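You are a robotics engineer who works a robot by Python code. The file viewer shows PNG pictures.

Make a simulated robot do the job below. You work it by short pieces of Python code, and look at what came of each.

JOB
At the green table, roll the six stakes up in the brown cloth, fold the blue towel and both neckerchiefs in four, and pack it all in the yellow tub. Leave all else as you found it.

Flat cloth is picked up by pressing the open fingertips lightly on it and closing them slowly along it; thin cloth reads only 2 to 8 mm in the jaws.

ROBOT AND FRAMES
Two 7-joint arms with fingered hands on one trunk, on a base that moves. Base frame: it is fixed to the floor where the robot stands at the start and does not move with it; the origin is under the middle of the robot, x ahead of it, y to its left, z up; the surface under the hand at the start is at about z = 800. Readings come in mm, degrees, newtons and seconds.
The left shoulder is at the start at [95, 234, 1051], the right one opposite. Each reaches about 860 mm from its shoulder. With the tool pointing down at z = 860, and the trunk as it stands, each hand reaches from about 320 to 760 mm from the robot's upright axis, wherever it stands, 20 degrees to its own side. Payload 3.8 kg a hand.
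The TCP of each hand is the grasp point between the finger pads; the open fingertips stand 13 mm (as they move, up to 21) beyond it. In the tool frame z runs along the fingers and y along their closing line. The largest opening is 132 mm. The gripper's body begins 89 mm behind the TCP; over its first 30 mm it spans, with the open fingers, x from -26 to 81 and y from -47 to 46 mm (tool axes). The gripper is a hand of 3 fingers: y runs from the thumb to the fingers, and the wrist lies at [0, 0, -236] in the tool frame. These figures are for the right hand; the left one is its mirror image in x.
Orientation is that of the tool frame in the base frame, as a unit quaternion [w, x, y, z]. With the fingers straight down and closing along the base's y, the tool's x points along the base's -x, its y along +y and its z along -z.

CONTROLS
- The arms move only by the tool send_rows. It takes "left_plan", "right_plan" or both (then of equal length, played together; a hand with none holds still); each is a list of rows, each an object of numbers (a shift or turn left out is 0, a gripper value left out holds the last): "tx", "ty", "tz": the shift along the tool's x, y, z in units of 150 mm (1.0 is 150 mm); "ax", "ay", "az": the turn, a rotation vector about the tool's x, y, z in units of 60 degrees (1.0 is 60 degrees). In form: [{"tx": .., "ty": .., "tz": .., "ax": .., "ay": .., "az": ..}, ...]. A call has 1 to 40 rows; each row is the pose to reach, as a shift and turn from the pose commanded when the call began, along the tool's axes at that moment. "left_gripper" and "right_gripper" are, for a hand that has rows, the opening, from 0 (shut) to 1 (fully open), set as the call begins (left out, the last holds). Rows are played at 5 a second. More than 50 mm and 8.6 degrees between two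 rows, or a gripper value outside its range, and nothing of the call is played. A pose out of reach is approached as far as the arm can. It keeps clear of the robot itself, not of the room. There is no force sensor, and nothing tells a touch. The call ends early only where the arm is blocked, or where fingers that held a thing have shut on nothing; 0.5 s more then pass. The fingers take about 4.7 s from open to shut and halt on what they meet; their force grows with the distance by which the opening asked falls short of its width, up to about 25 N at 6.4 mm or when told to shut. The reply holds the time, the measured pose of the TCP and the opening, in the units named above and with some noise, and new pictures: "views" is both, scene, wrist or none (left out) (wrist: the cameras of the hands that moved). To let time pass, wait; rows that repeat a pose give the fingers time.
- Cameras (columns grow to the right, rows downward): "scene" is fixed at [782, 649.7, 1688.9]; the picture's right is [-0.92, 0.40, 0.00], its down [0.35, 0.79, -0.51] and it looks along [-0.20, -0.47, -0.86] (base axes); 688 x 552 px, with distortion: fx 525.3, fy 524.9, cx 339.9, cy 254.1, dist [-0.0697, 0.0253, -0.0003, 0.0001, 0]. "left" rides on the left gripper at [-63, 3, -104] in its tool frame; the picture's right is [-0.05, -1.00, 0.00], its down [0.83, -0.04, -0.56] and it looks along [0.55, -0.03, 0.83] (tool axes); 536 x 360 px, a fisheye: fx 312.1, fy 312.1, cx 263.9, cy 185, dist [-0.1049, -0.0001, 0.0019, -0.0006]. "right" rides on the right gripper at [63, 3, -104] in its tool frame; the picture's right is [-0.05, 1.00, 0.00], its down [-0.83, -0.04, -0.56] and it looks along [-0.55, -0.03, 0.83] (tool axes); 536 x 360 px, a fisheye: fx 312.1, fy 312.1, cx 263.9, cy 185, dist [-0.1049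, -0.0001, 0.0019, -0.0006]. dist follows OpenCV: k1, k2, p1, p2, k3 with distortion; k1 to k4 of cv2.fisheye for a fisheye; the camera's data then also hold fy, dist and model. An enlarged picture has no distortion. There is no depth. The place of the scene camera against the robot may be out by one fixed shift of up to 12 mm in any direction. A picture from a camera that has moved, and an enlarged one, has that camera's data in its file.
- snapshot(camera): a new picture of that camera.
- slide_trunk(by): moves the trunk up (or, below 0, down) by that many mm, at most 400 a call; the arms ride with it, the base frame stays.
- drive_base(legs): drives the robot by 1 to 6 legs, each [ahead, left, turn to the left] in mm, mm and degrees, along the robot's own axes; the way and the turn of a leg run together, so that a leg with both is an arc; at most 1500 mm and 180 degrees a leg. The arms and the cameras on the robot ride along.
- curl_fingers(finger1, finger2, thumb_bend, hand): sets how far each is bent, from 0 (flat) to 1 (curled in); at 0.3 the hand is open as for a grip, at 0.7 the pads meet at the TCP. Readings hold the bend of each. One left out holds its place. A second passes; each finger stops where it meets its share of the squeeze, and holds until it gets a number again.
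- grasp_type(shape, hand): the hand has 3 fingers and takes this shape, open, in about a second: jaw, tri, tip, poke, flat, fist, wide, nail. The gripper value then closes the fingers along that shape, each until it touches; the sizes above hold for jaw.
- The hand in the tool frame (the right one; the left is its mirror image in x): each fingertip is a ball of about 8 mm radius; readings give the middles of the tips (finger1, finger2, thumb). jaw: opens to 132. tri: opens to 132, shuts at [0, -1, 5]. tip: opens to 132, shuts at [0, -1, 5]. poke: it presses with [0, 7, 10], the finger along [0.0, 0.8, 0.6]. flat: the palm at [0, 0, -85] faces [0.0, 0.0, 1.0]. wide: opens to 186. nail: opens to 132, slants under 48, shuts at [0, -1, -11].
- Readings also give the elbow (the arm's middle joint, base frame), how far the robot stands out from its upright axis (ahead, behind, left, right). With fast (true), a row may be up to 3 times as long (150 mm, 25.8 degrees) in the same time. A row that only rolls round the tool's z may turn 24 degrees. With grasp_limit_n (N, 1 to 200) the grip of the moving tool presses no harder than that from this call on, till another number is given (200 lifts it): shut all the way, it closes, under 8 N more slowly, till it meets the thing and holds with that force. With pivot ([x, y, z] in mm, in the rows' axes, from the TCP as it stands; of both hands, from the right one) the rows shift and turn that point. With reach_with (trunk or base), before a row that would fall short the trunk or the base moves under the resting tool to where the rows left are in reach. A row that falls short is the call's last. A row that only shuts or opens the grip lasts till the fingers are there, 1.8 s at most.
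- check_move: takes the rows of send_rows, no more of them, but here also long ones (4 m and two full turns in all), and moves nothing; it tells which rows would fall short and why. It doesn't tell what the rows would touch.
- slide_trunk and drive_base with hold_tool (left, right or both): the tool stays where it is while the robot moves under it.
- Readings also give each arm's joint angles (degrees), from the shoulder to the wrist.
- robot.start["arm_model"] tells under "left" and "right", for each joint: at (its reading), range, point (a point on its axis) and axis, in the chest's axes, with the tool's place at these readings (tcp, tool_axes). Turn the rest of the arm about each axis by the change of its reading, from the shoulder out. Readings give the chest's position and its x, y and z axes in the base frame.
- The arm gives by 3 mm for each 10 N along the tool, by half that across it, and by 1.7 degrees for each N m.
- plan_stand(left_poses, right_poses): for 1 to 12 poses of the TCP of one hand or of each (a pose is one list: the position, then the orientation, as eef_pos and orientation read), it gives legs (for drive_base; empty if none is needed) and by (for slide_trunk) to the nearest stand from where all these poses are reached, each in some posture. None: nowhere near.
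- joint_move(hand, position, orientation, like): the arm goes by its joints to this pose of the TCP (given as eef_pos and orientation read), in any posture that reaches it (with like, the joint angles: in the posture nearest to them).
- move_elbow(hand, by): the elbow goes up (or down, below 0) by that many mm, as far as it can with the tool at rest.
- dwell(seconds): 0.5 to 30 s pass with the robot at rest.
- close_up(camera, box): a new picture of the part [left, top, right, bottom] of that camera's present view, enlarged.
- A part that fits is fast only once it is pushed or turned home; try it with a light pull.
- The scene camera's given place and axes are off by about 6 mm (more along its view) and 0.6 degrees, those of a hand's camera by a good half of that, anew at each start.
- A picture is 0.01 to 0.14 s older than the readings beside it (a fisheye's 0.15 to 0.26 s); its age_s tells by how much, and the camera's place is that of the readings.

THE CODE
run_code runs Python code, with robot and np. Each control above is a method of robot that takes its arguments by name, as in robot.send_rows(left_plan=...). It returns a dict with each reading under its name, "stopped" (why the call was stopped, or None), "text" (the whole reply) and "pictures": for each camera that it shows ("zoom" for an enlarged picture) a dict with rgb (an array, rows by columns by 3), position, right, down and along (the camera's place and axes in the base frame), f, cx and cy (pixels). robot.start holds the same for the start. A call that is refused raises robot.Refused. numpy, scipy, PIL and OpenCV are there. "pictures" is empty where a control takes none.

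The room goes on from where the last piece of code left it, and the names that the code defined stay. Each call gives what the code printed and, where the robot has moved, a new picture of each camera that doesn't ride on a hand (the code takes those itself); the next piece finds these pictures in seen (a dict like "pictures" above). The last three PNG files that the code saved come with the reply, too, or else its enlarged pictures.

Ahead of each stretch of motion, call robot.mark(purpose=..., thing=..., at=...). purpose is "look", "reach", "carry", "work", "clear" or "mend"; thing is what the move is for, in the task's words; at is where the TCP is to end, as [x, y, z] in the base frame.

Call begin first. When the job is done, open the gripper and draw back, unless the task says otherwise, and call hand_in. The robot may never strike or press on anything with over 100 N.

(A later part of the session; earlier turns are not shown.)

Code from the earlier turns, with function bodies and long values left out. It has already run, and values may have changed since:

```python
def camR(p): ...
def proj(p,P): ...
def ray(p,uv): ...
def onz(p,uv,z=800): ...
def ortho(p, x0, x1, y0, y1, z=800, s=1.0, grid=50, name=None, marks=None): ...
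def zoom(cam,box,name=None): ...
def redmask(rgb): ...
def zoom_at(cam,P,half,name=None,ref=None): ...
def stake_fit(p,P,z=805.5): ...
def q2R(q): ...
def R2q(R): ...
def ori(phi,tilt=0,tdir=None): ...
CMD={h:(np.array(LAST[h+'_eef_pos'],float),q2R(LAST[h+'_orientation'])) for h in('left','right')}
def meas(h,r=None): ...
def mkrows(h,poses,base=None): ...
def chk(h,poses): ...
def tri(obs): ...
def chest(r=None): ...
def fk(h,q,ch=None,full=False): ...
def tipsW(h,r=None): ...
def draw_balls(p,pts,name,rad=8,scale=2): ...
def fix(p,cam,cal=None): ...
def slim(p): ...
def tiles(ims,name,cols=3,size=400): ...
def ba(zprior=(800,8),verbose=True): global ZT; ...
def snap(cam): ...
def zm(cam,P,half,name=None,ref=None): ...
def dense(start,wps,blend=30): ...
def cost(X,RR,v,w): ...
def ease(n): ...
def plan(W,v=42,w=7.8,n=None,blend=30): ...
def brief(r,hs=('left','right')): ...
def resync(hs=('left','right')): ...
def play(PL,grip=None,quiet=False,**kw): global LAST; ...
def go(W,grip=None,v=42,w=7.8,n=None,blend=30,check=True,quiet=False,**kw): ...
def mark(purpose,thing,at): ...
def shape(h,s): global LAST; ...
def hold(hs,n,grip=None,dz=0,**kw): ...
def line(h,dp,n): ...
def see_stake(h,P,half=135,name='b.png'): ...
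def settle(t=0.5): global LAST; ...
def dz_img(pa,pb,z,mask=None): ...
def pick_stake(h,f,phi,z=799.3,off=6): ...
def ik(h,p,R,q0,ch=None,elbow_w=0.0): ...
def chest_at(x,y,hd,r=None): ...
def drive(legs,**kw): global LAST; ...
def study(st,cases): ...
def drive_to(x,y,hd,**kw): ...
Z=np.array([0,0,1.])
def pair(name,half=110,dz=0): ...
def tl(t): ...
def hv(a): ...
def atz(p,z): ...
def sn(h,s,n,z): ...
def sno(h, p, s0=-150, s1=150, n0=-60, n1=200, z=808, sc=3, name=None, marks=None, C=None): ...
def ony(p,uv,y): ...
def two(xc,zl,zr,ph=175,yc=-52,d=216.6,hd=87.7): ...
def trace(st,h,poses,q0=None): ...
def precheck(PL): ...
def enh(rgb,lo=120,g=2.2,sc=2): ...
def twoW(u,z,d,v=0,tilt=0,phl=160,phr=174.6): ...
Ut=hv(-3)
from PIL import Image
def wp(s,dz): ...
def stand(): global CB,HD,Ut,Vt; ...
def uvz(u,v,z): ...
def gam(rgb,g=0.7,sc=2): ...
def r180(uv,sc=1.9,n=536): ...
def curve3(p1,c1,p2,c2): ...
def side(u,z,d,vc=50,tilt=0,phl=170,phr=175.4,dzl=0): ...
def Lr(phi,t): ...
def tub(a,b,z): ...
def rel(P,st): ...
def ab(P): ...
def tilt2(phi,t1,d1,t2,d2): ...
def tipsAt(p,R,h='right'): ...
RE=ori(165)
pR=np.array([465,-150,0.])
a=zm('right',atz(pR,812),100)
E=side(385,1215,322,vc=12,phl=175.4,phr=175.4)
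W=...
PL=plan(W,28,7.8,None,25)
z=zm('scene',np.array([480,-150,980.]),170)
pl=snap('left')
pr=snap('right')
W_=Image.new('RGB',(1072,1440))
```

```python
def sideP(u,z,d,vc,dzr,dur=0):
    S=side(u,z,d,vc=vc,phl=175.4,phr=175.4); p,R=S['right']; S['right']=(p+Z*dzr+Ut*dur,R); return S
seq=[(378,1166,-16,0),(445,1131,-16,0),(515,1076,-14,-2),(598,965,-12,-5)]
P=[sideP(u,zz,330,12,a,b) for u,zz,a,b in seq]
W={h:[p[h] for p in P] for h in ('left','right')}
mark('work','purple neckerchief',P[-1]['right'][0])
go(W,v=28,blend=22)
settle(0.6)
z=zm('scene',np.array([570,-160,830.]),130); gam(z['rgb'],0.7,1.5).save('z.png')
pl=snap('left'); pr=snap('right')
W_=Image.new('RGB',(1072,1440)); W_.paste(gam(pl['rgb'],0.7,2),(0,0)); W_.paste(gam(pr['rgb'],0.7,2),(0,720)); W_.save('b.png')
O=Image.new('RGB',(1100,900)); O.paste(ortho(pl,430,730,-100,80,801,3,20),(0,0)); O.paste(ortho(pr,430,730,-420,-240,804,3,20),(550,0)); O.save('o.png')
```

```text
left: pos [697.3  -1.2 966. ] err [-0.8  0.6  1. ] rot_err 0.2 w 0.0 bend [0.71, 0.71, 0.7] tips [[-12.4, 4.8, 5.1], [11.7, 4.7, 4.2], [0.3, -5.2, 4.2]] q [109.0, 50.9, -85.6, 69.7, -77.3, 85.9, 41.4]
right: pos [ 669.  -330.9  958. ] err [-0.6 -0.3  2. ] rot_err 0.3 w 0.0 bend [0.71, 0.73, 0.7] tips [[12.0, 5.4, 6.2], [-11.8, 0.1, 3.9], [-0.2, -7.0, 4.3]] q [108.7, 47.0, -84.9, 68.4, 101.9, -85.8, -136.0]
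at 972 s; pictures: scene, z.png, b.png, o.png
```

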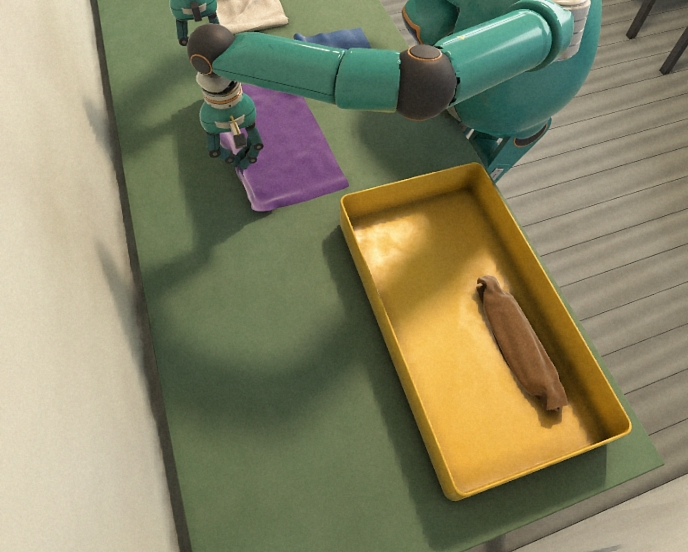

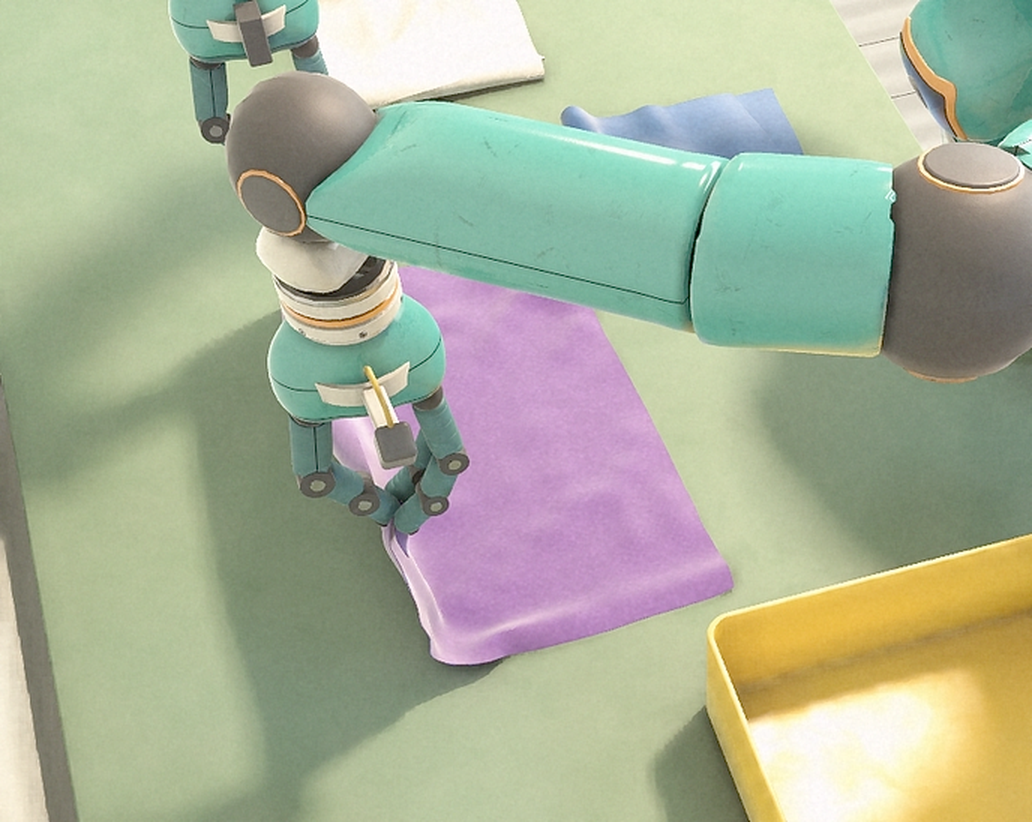

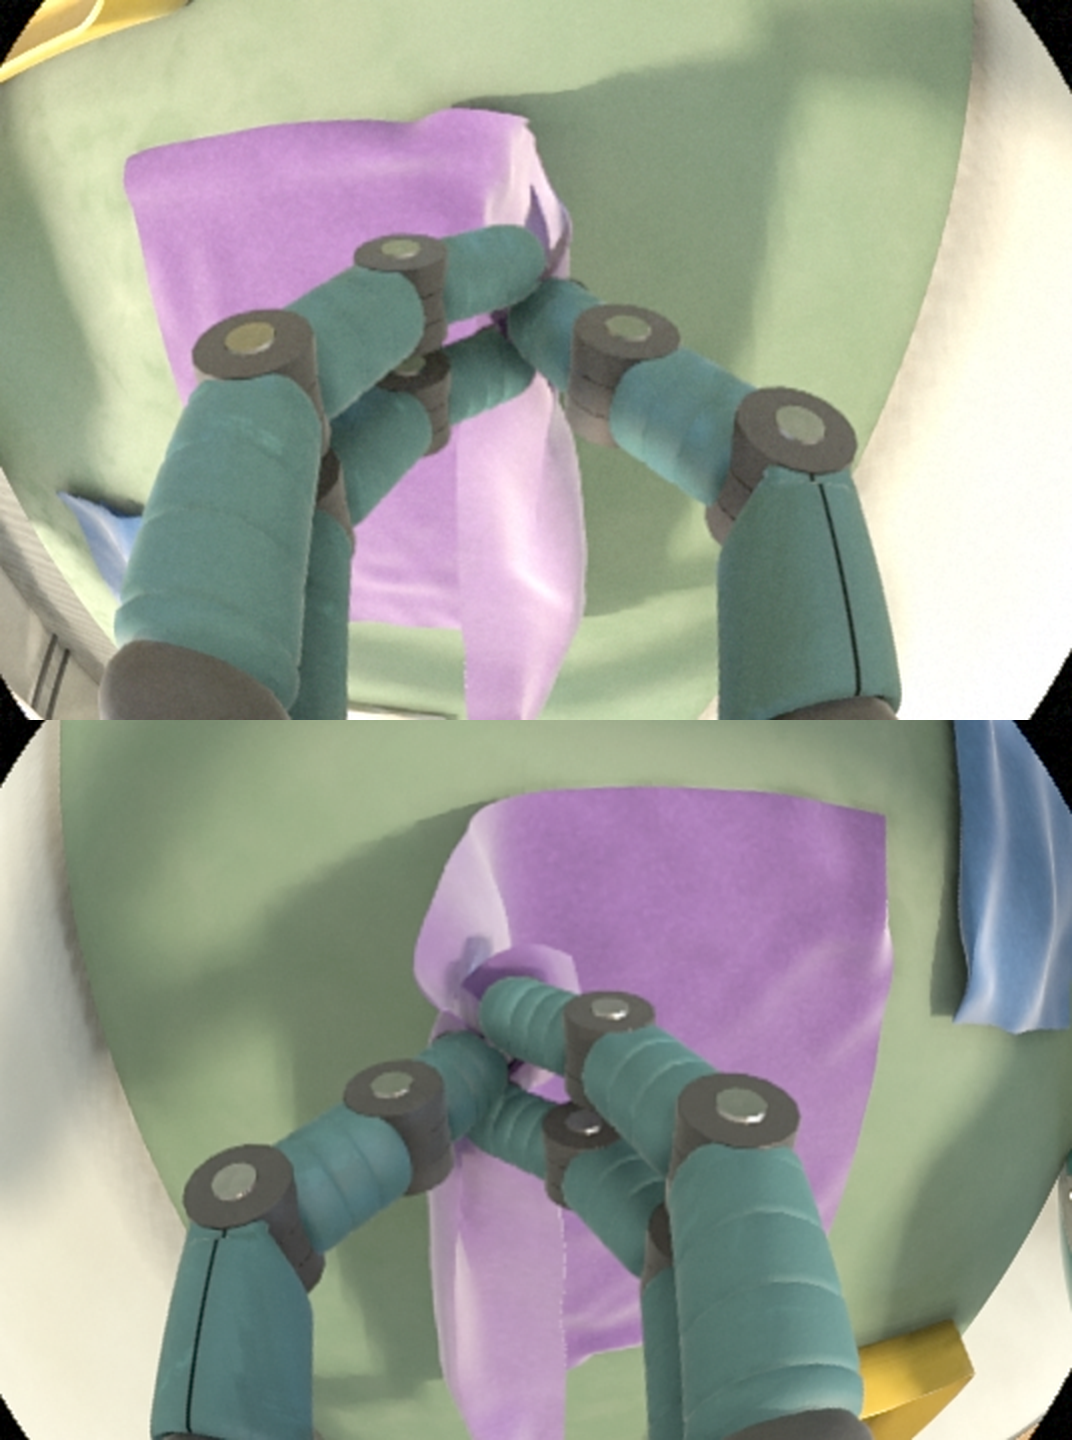

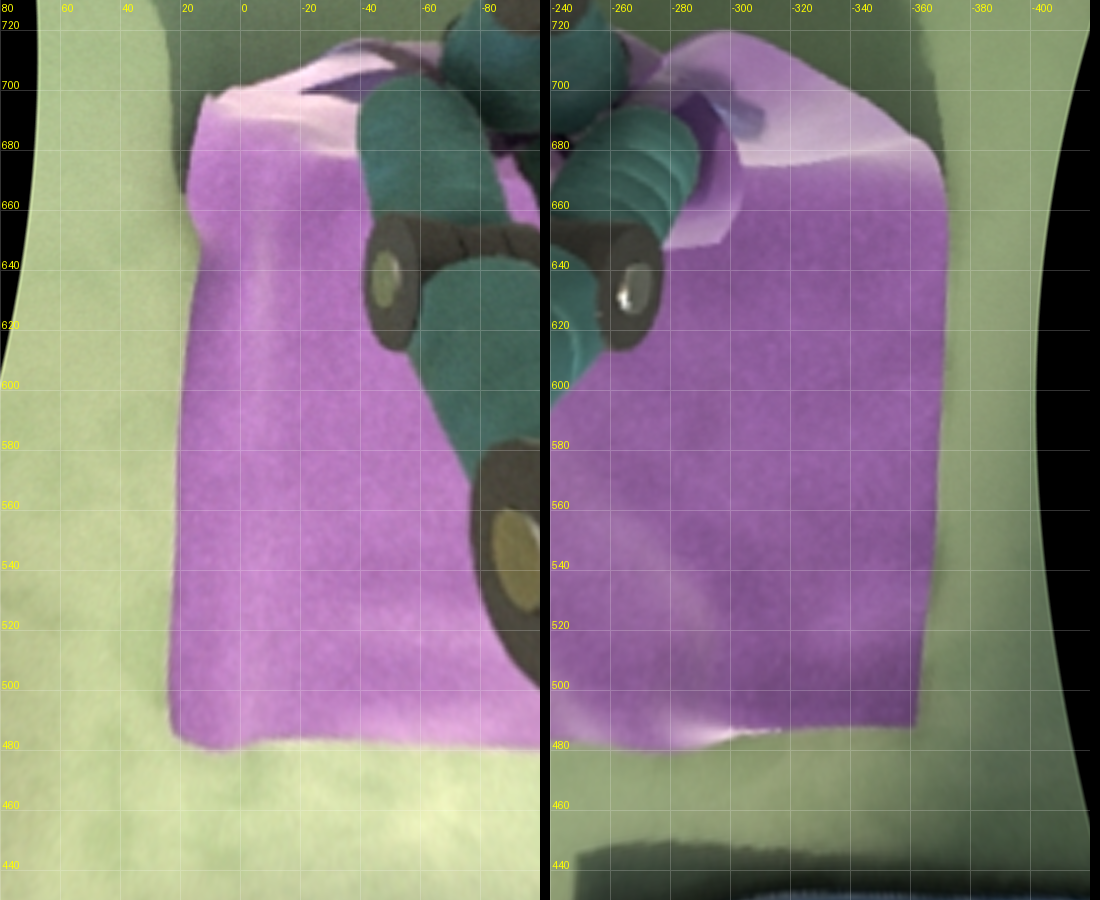

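```python
z=zm('scene',np.array([560,10,805.]),42); gam(z['rgb'],0.7,1.5).save('z.png')
a=zm('left',np.array([500,10,803.]),60); gam(a['rgb'],1.0,1.6).save('a.png')
b=zm('right',np.array([500,-330,803.]),70); gam(b['rgb'],0.8,1.6).save('b.png')
```

```text
at 972 s; pictures: z.png, a.png, b.png
```

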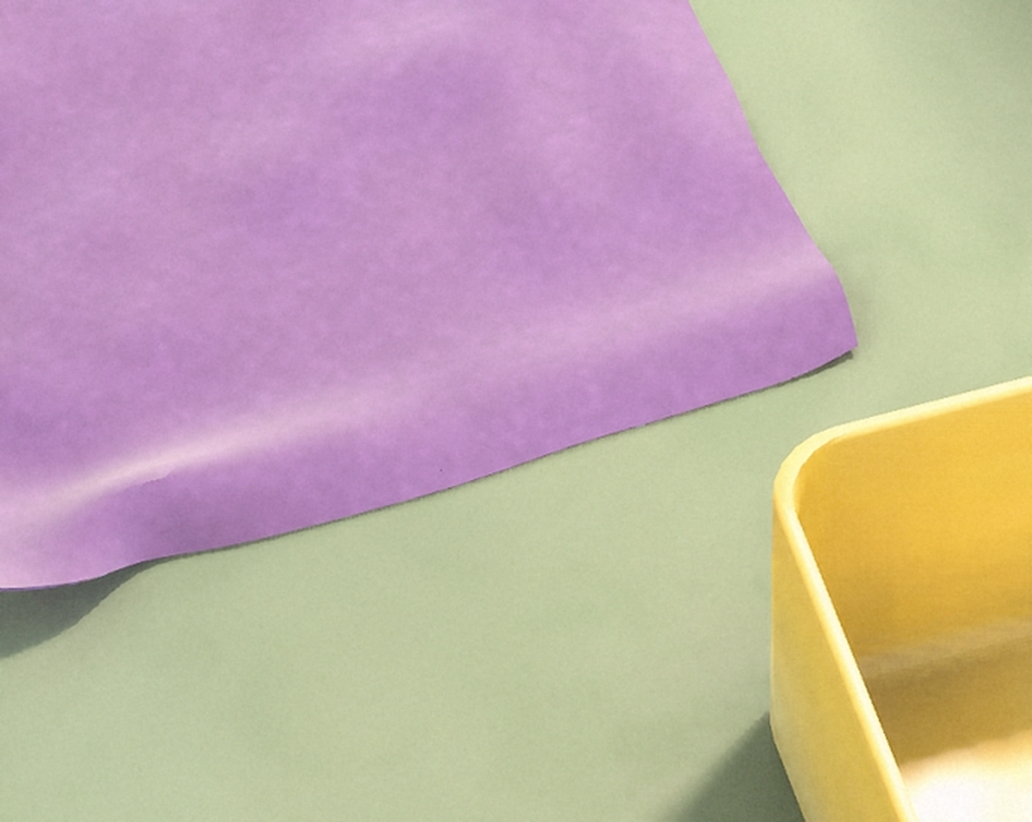

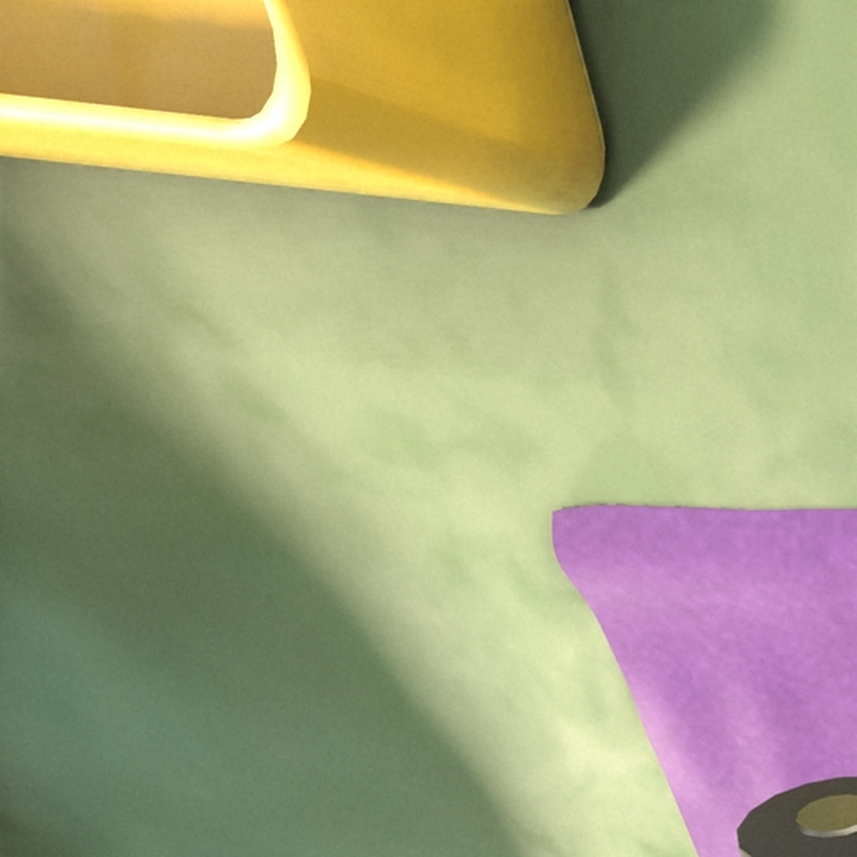

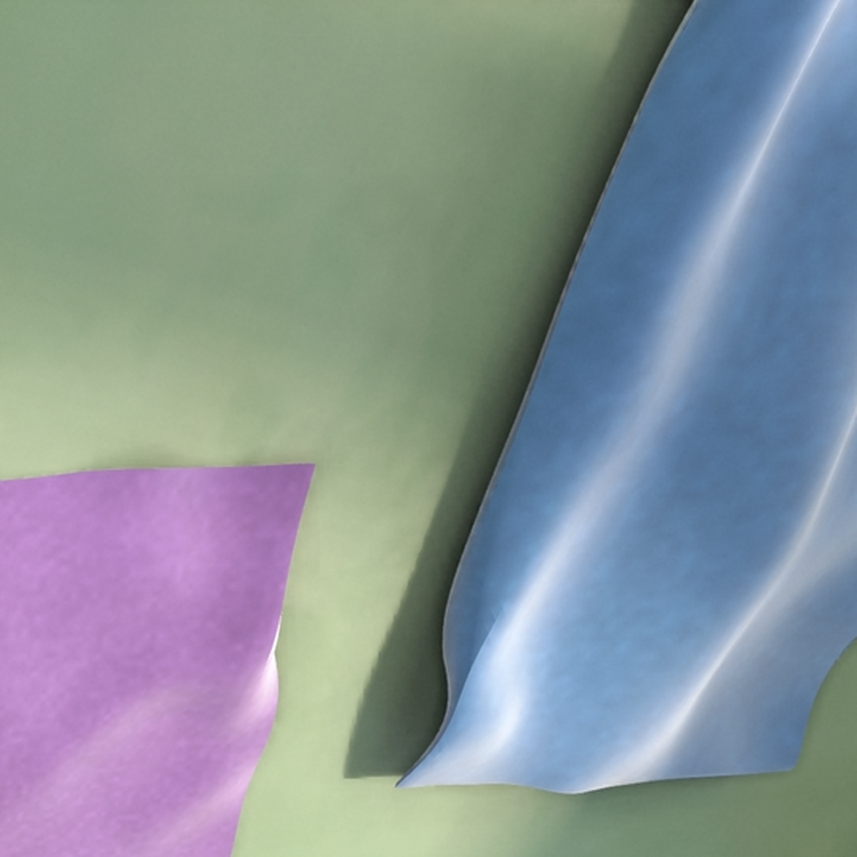

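```python
RLp,RRp=ori(178),ori(179)
Wl=[(650,-1,960),(585,0,922),(532,1,875),(508,1,848),(516,1,825)]
Wr=[(645,-332,950),(592,-333,916),(545,-334,873),(523,-334,849),(531,-334,828)]
W={'left':[(np.array(p,float),RLp) for p in Wl],'right':[(np.array(p,float),RRp) for p in Wr]}
mark('work','purple neckerchief',Wr[-1])
go(W,v=24,blend=12)
settle(0.6)
z=zm('scene',np.array([570,-160,830.]),130); gam(z['rgb'],0.7,1.5).save('z.png')
pl=snap('left'); pr=snap('right')
W_=Image.new('RGB',(1072,1440)); W_.paste(gam(pl['rgb'],0.9,2),(0,0)); W_.paste(gam(pr['rgb'],0.7,2),(0,720)); W_.save('b.png')
O=Image.new('RGB',(1100,1040)); O.paste(ortho(pl,450,710,-70,65,803,4,20),(0,0)); O.paste(ortho(pr,450,710,-400,-265,806,4,20),(550,0)); O.save('o.png')
```

```text
left: pos [514.9   1.  825.6] err [-1.1  0.   0.6] rot_err 0.1 w 0.0 bend [0.71, 0.71, 0.7] tips [[-12.4, 4.8, 5.1], [11.7, 4.7, 4.2], [0.3, -5.2, 4.2]] q [97.5, 62.3, -94.2, 116.3, -95.3, 67.7, 78.4]
right: pos [ 529.2 -334.   829.8] err [-1.8  0.   1.8] rot_err 0.6 w 0.0 bend [0.71, 0.73, 0.7] tips [[11.5, 5.4, 6.9], [-11.8, 0.1, 3.9], [-0.3, -6.3, 3.8]] q [97.0, 59.2, -91.5, 106.5, 88.4, -69.9, -115.4]
at 976 s; pictures: scene, z.png, b.png, o.png
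```

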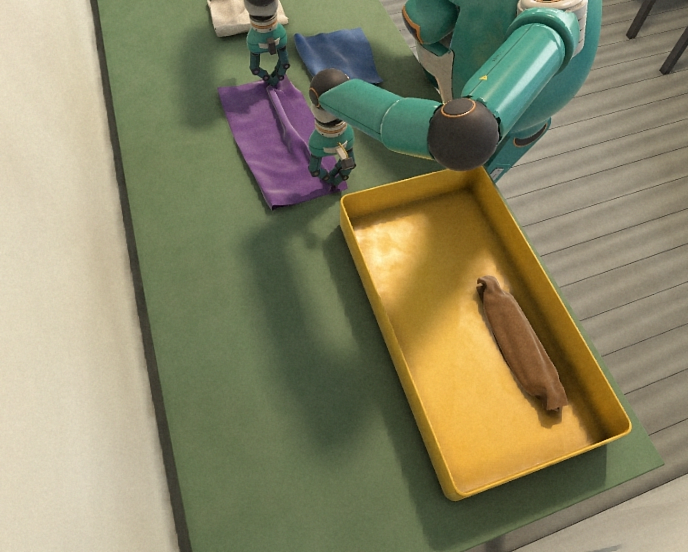

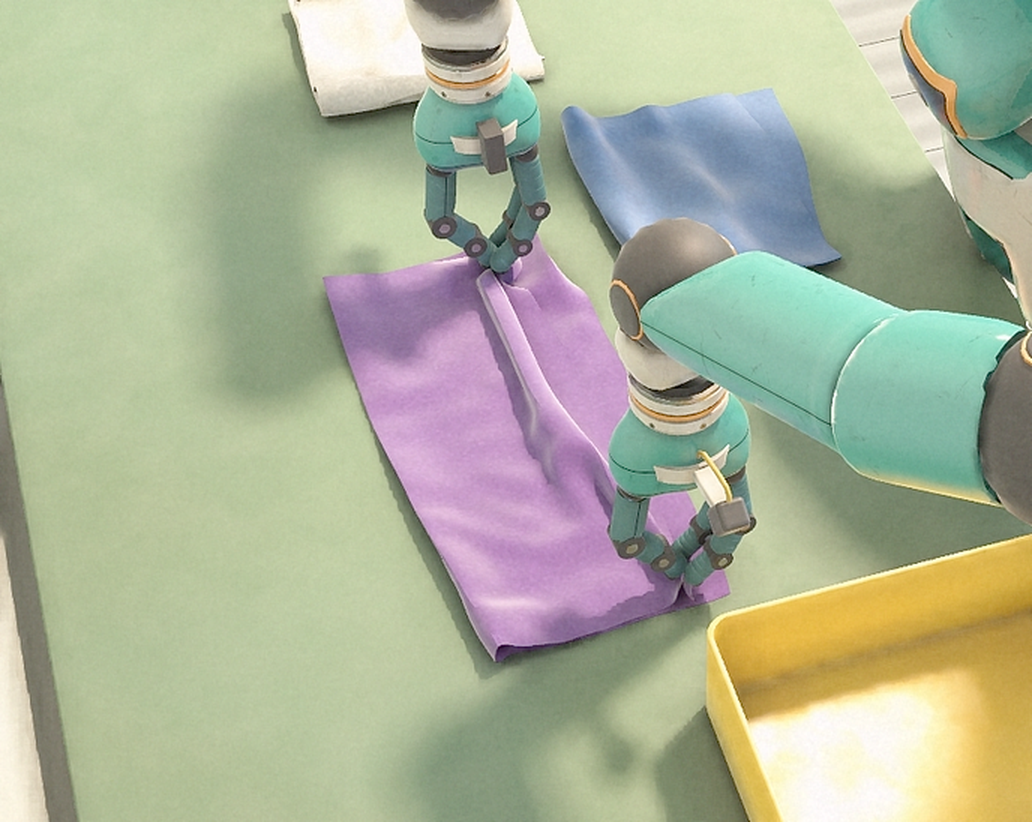

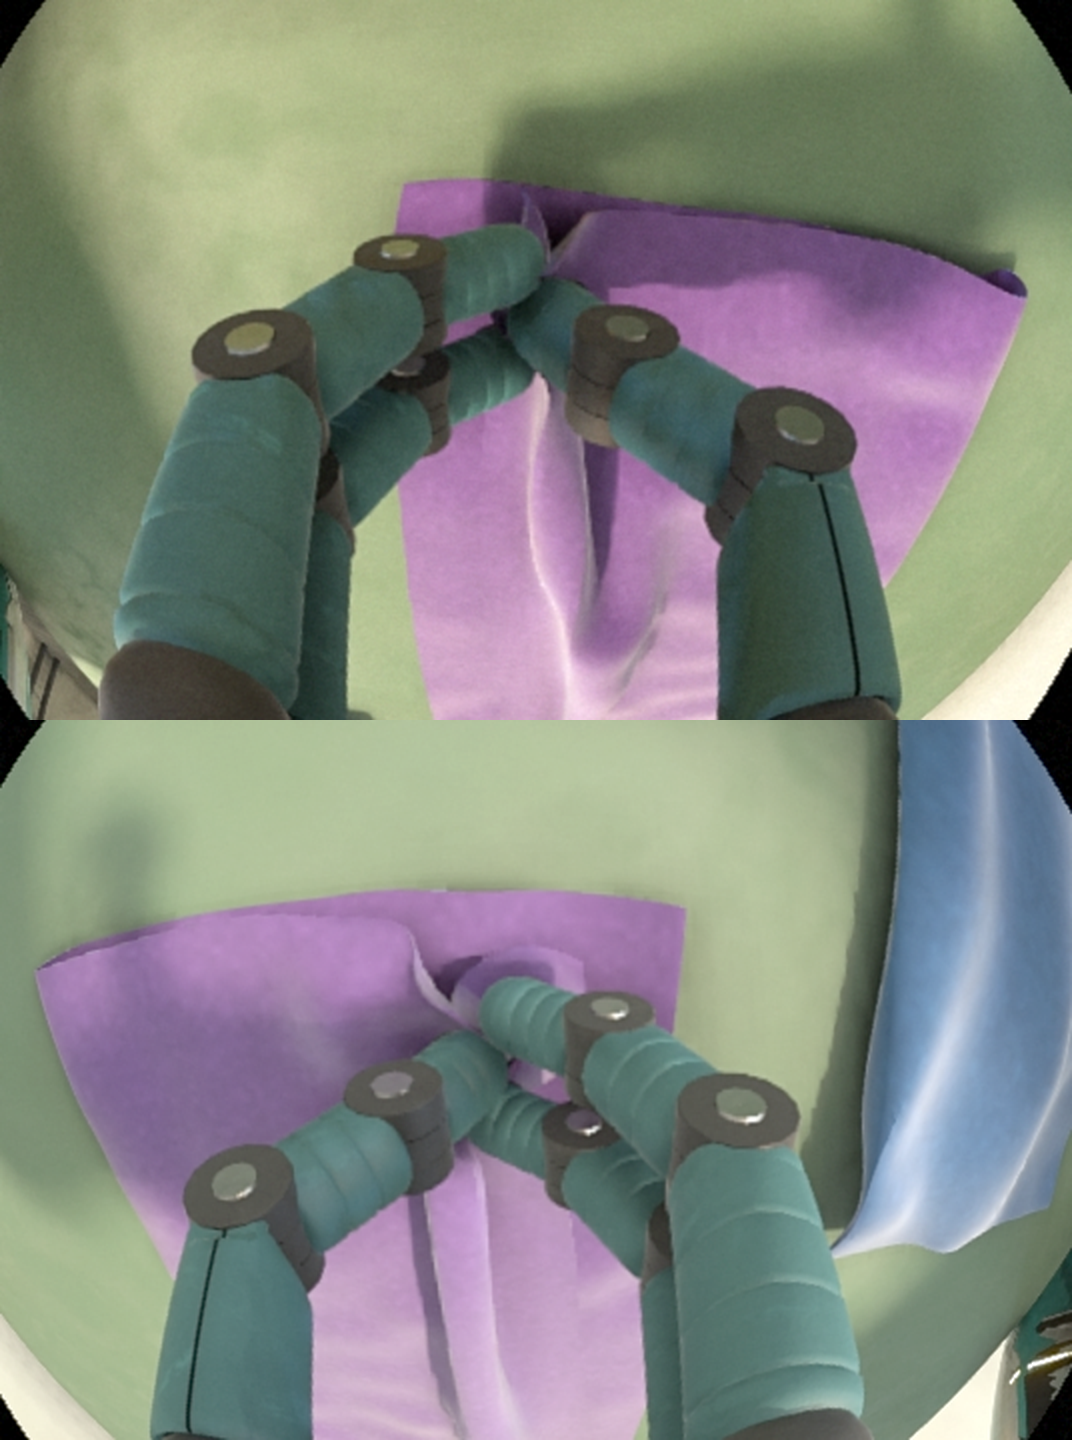

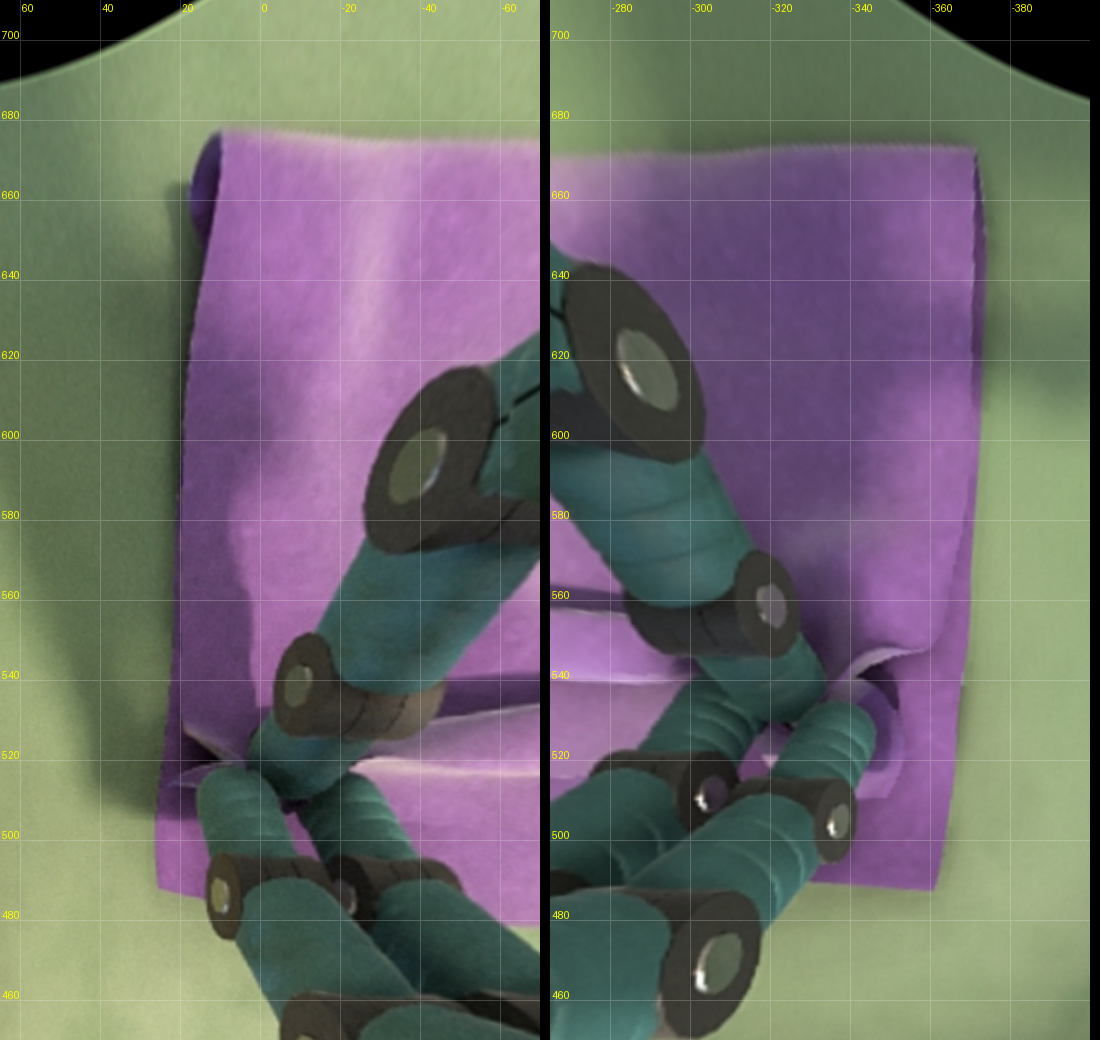

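```python
z=zm('scene',np.array([530,-190,815.]),55); gam(z['rgb'],0.7,1.5).save('z.png')
z2=zm('scene',np.array([520,-10,820.]),28); gam(z2['rgb'],0.6,1.5).save('y.png')
ims=[zm(h,tipsW(h).mean(0)+[0,(-25 if h=='left' else 25),-8],150) for h in('left','right')]
W_=Image.new('RGB',(1608,804)); W_.paste(gam(ims[0]['rgb'],0.6,1.5),(0,0)); W_.paste(gam(ims[1]['rgb'],0.7,1.5),(804,0)); W_.save('p.png')
```

```text
at 976 s; pictures: z.png, y.png, p.png
```

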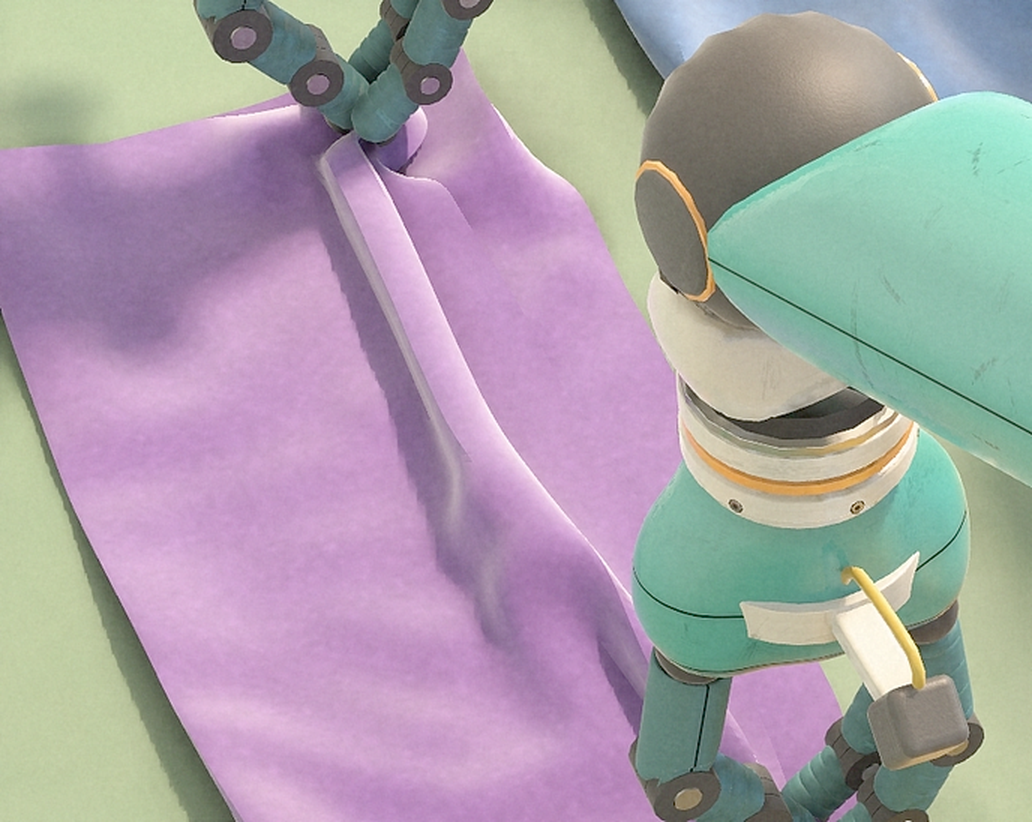

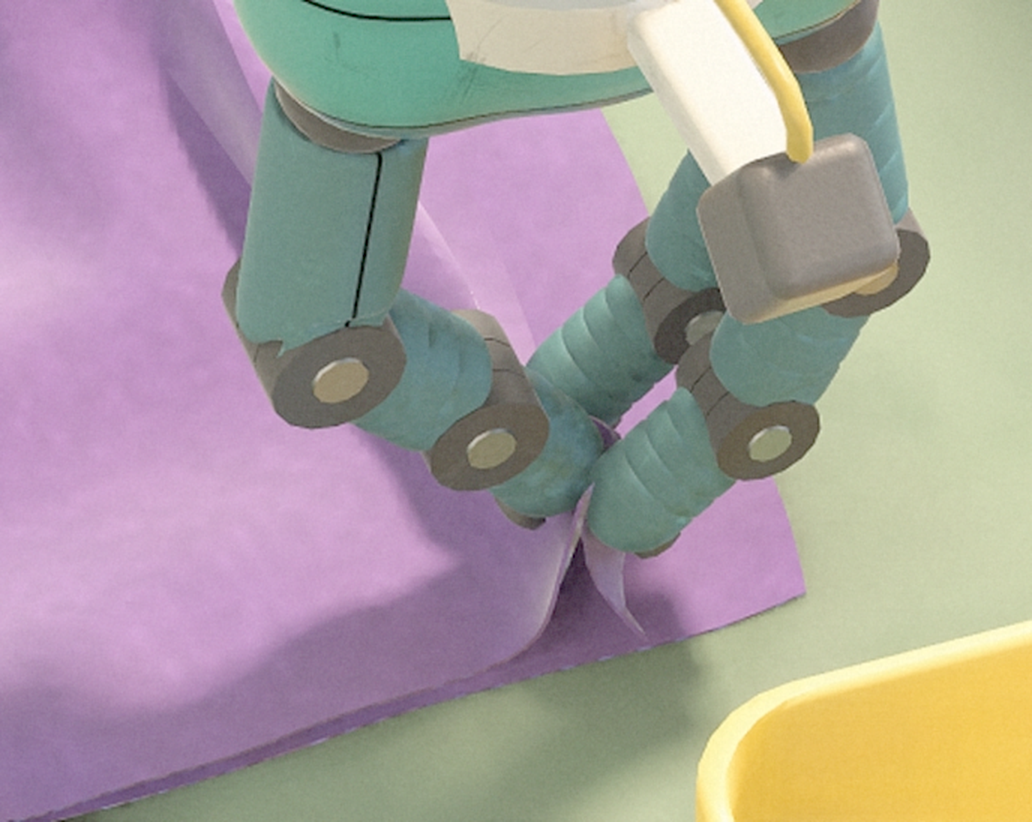

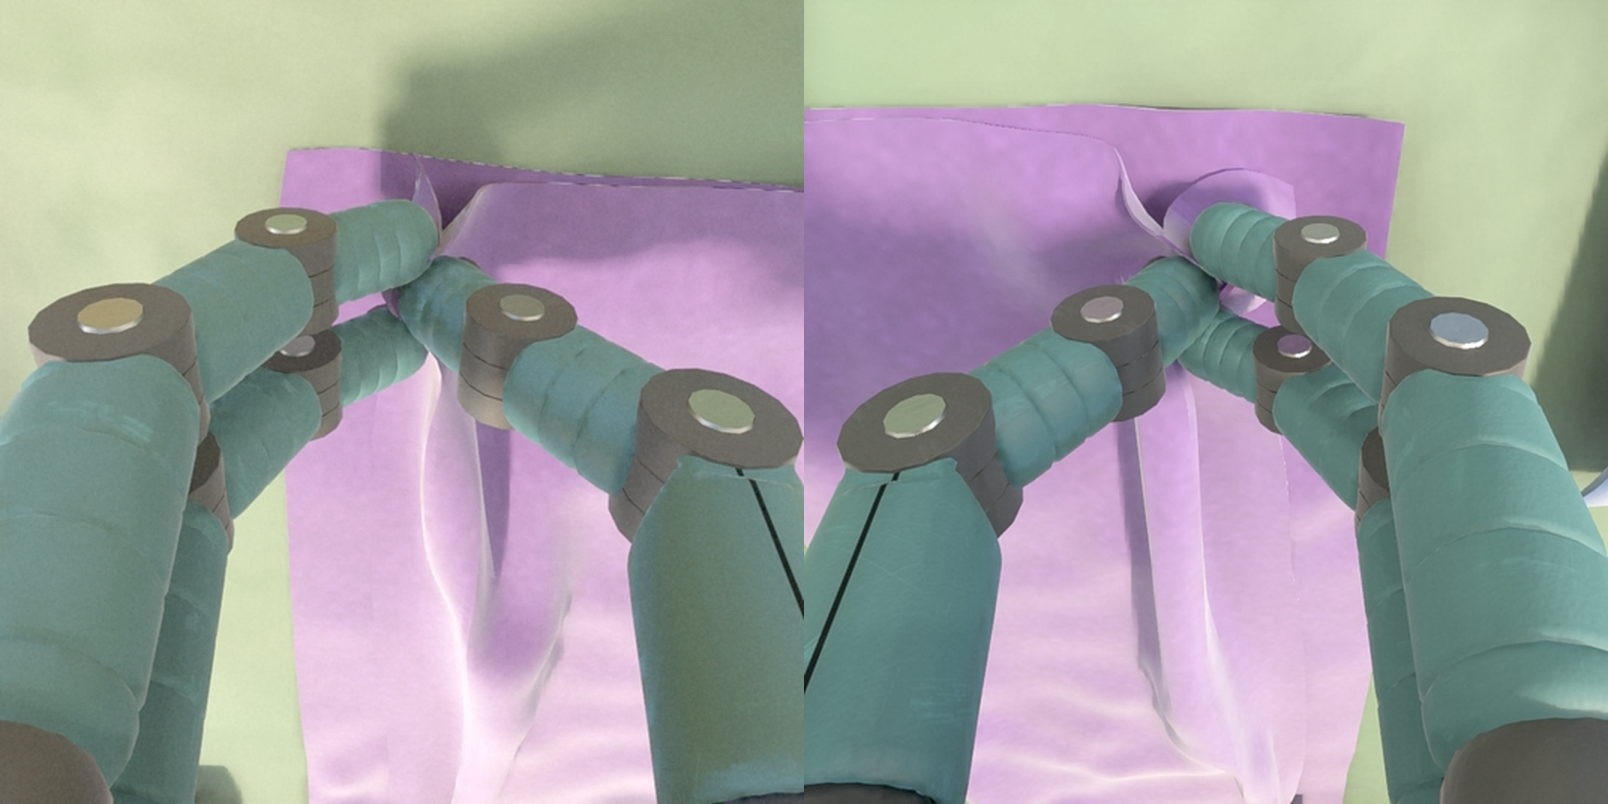

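```python
mark('work','purple neckerchief',[519,-338,817])
pL=np.array([519,2,813.5]); pR=np.array([531,-338,816.5])
play({'left':[(np.array([518,2,820.]),RLp),(np.array([519,2,815.]),RLp),(pL,RLp)],'right':[(np.array([531,-337,823.]),RRp),(np.array([531,-338,818.]),RRp),(pR,RRp)]},quiet=True)
n=6
play({'left':[(pL+np.array([-14,0,0.])*min(1,(i+1)/5),RLp) for i in range(n)],'right':[(pR+np.array([-13,0,0.])*min(1,(i+1)/5),RRp) for i in range(n)]},{'left':23,'right':22})
mark('clear','purple neckerchief',[505,-335,900])
W={'left':[(CMD['left'][0]+[-1,0,22],RLp),(np.array([510,5,915.]),ori(170))],'right':[(CMD['right'][0]+[-1,0,22],RRp),(np.array([515,-335,905.]),ori(165))]}
go(W,v=22,blend=10)
settle(0.6)
z=zm('scene',np.array([570,-160,830.]),130); gam(z['rgb'],0.7,1.5).save('z.png')
pl=snap('left'); pr=snap('right')
W_=Image.new('RGB',(1072,1440)); W_.paste(gam(pl['rgb'],0.9,2),(0,0)); W_.paste(gam(pr['rgb'],0.7,2),(0,720)); W_.save('b.png')
O=Image.new('RGB',(1100,1040)); O.paste(ortho(pl,450,710,-70,65,803,4,20),(0,0)); O.paste(ortho(pr,450,710,-400,-265,806,4,20),(550,0)); O.save('o.png')
```

```text
left: pos [503.9   1.9 814.9] err [-1.1 -0.1  1.4] rot_err 0.2 w 25.4 bend [0.63, 0.63, 0.62] tips [[-11.7, 20.1, 5.2], [12.2, 20.3, 6.5], [0.3, -21.6, 3.7]] q [96.1, 62.2, -94.7, 118.0, -97.6, 67.2, 80.6]
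right: pos [ 516.8 -337.9  818.5] err [-1.2  0.1  2. ] rot_err 0.6 w 22.7 bend [0.63, 0.63, 0.63] tips [[11.6, 18.9, 5.5], [-11.8, 18.2, 5.2], [-0.1, -20.3, 3.9]] q [95.5, 60.1, -92.0, 108.9, 86.3, -68.8, -113.7]
left: pos [509.8   5.5 915.9] err [-0.2  0.5  0.9] rot_err 0.3 w 23.8 bend [0.63, 0.63, 0.63] tips [[-11.7, 20.1, 5.2], [12.2, 20.3, 6.5], [0.1, -19.7, 3.5]] q [106.3, 68.5, -89.2, 120.8, -84.2, 75.2, 68.5]
right: pos [ 514.4 -334.9  906.9] err [-0.6  0.1  1.9] rot_err 0.1 w 22.7 bend [0.63, 0.63, 0.63] tips [[11.6, 18.9, 5.5], [-11.8, 18.2, 5.2], [-0.1, -20.3, 3.9]] q [103.9, 65.1, -87.5, 113.3, 95.2, -76.1, -100.2]
at 982 s; pictures: scene, z.png, b.png, o.png
```

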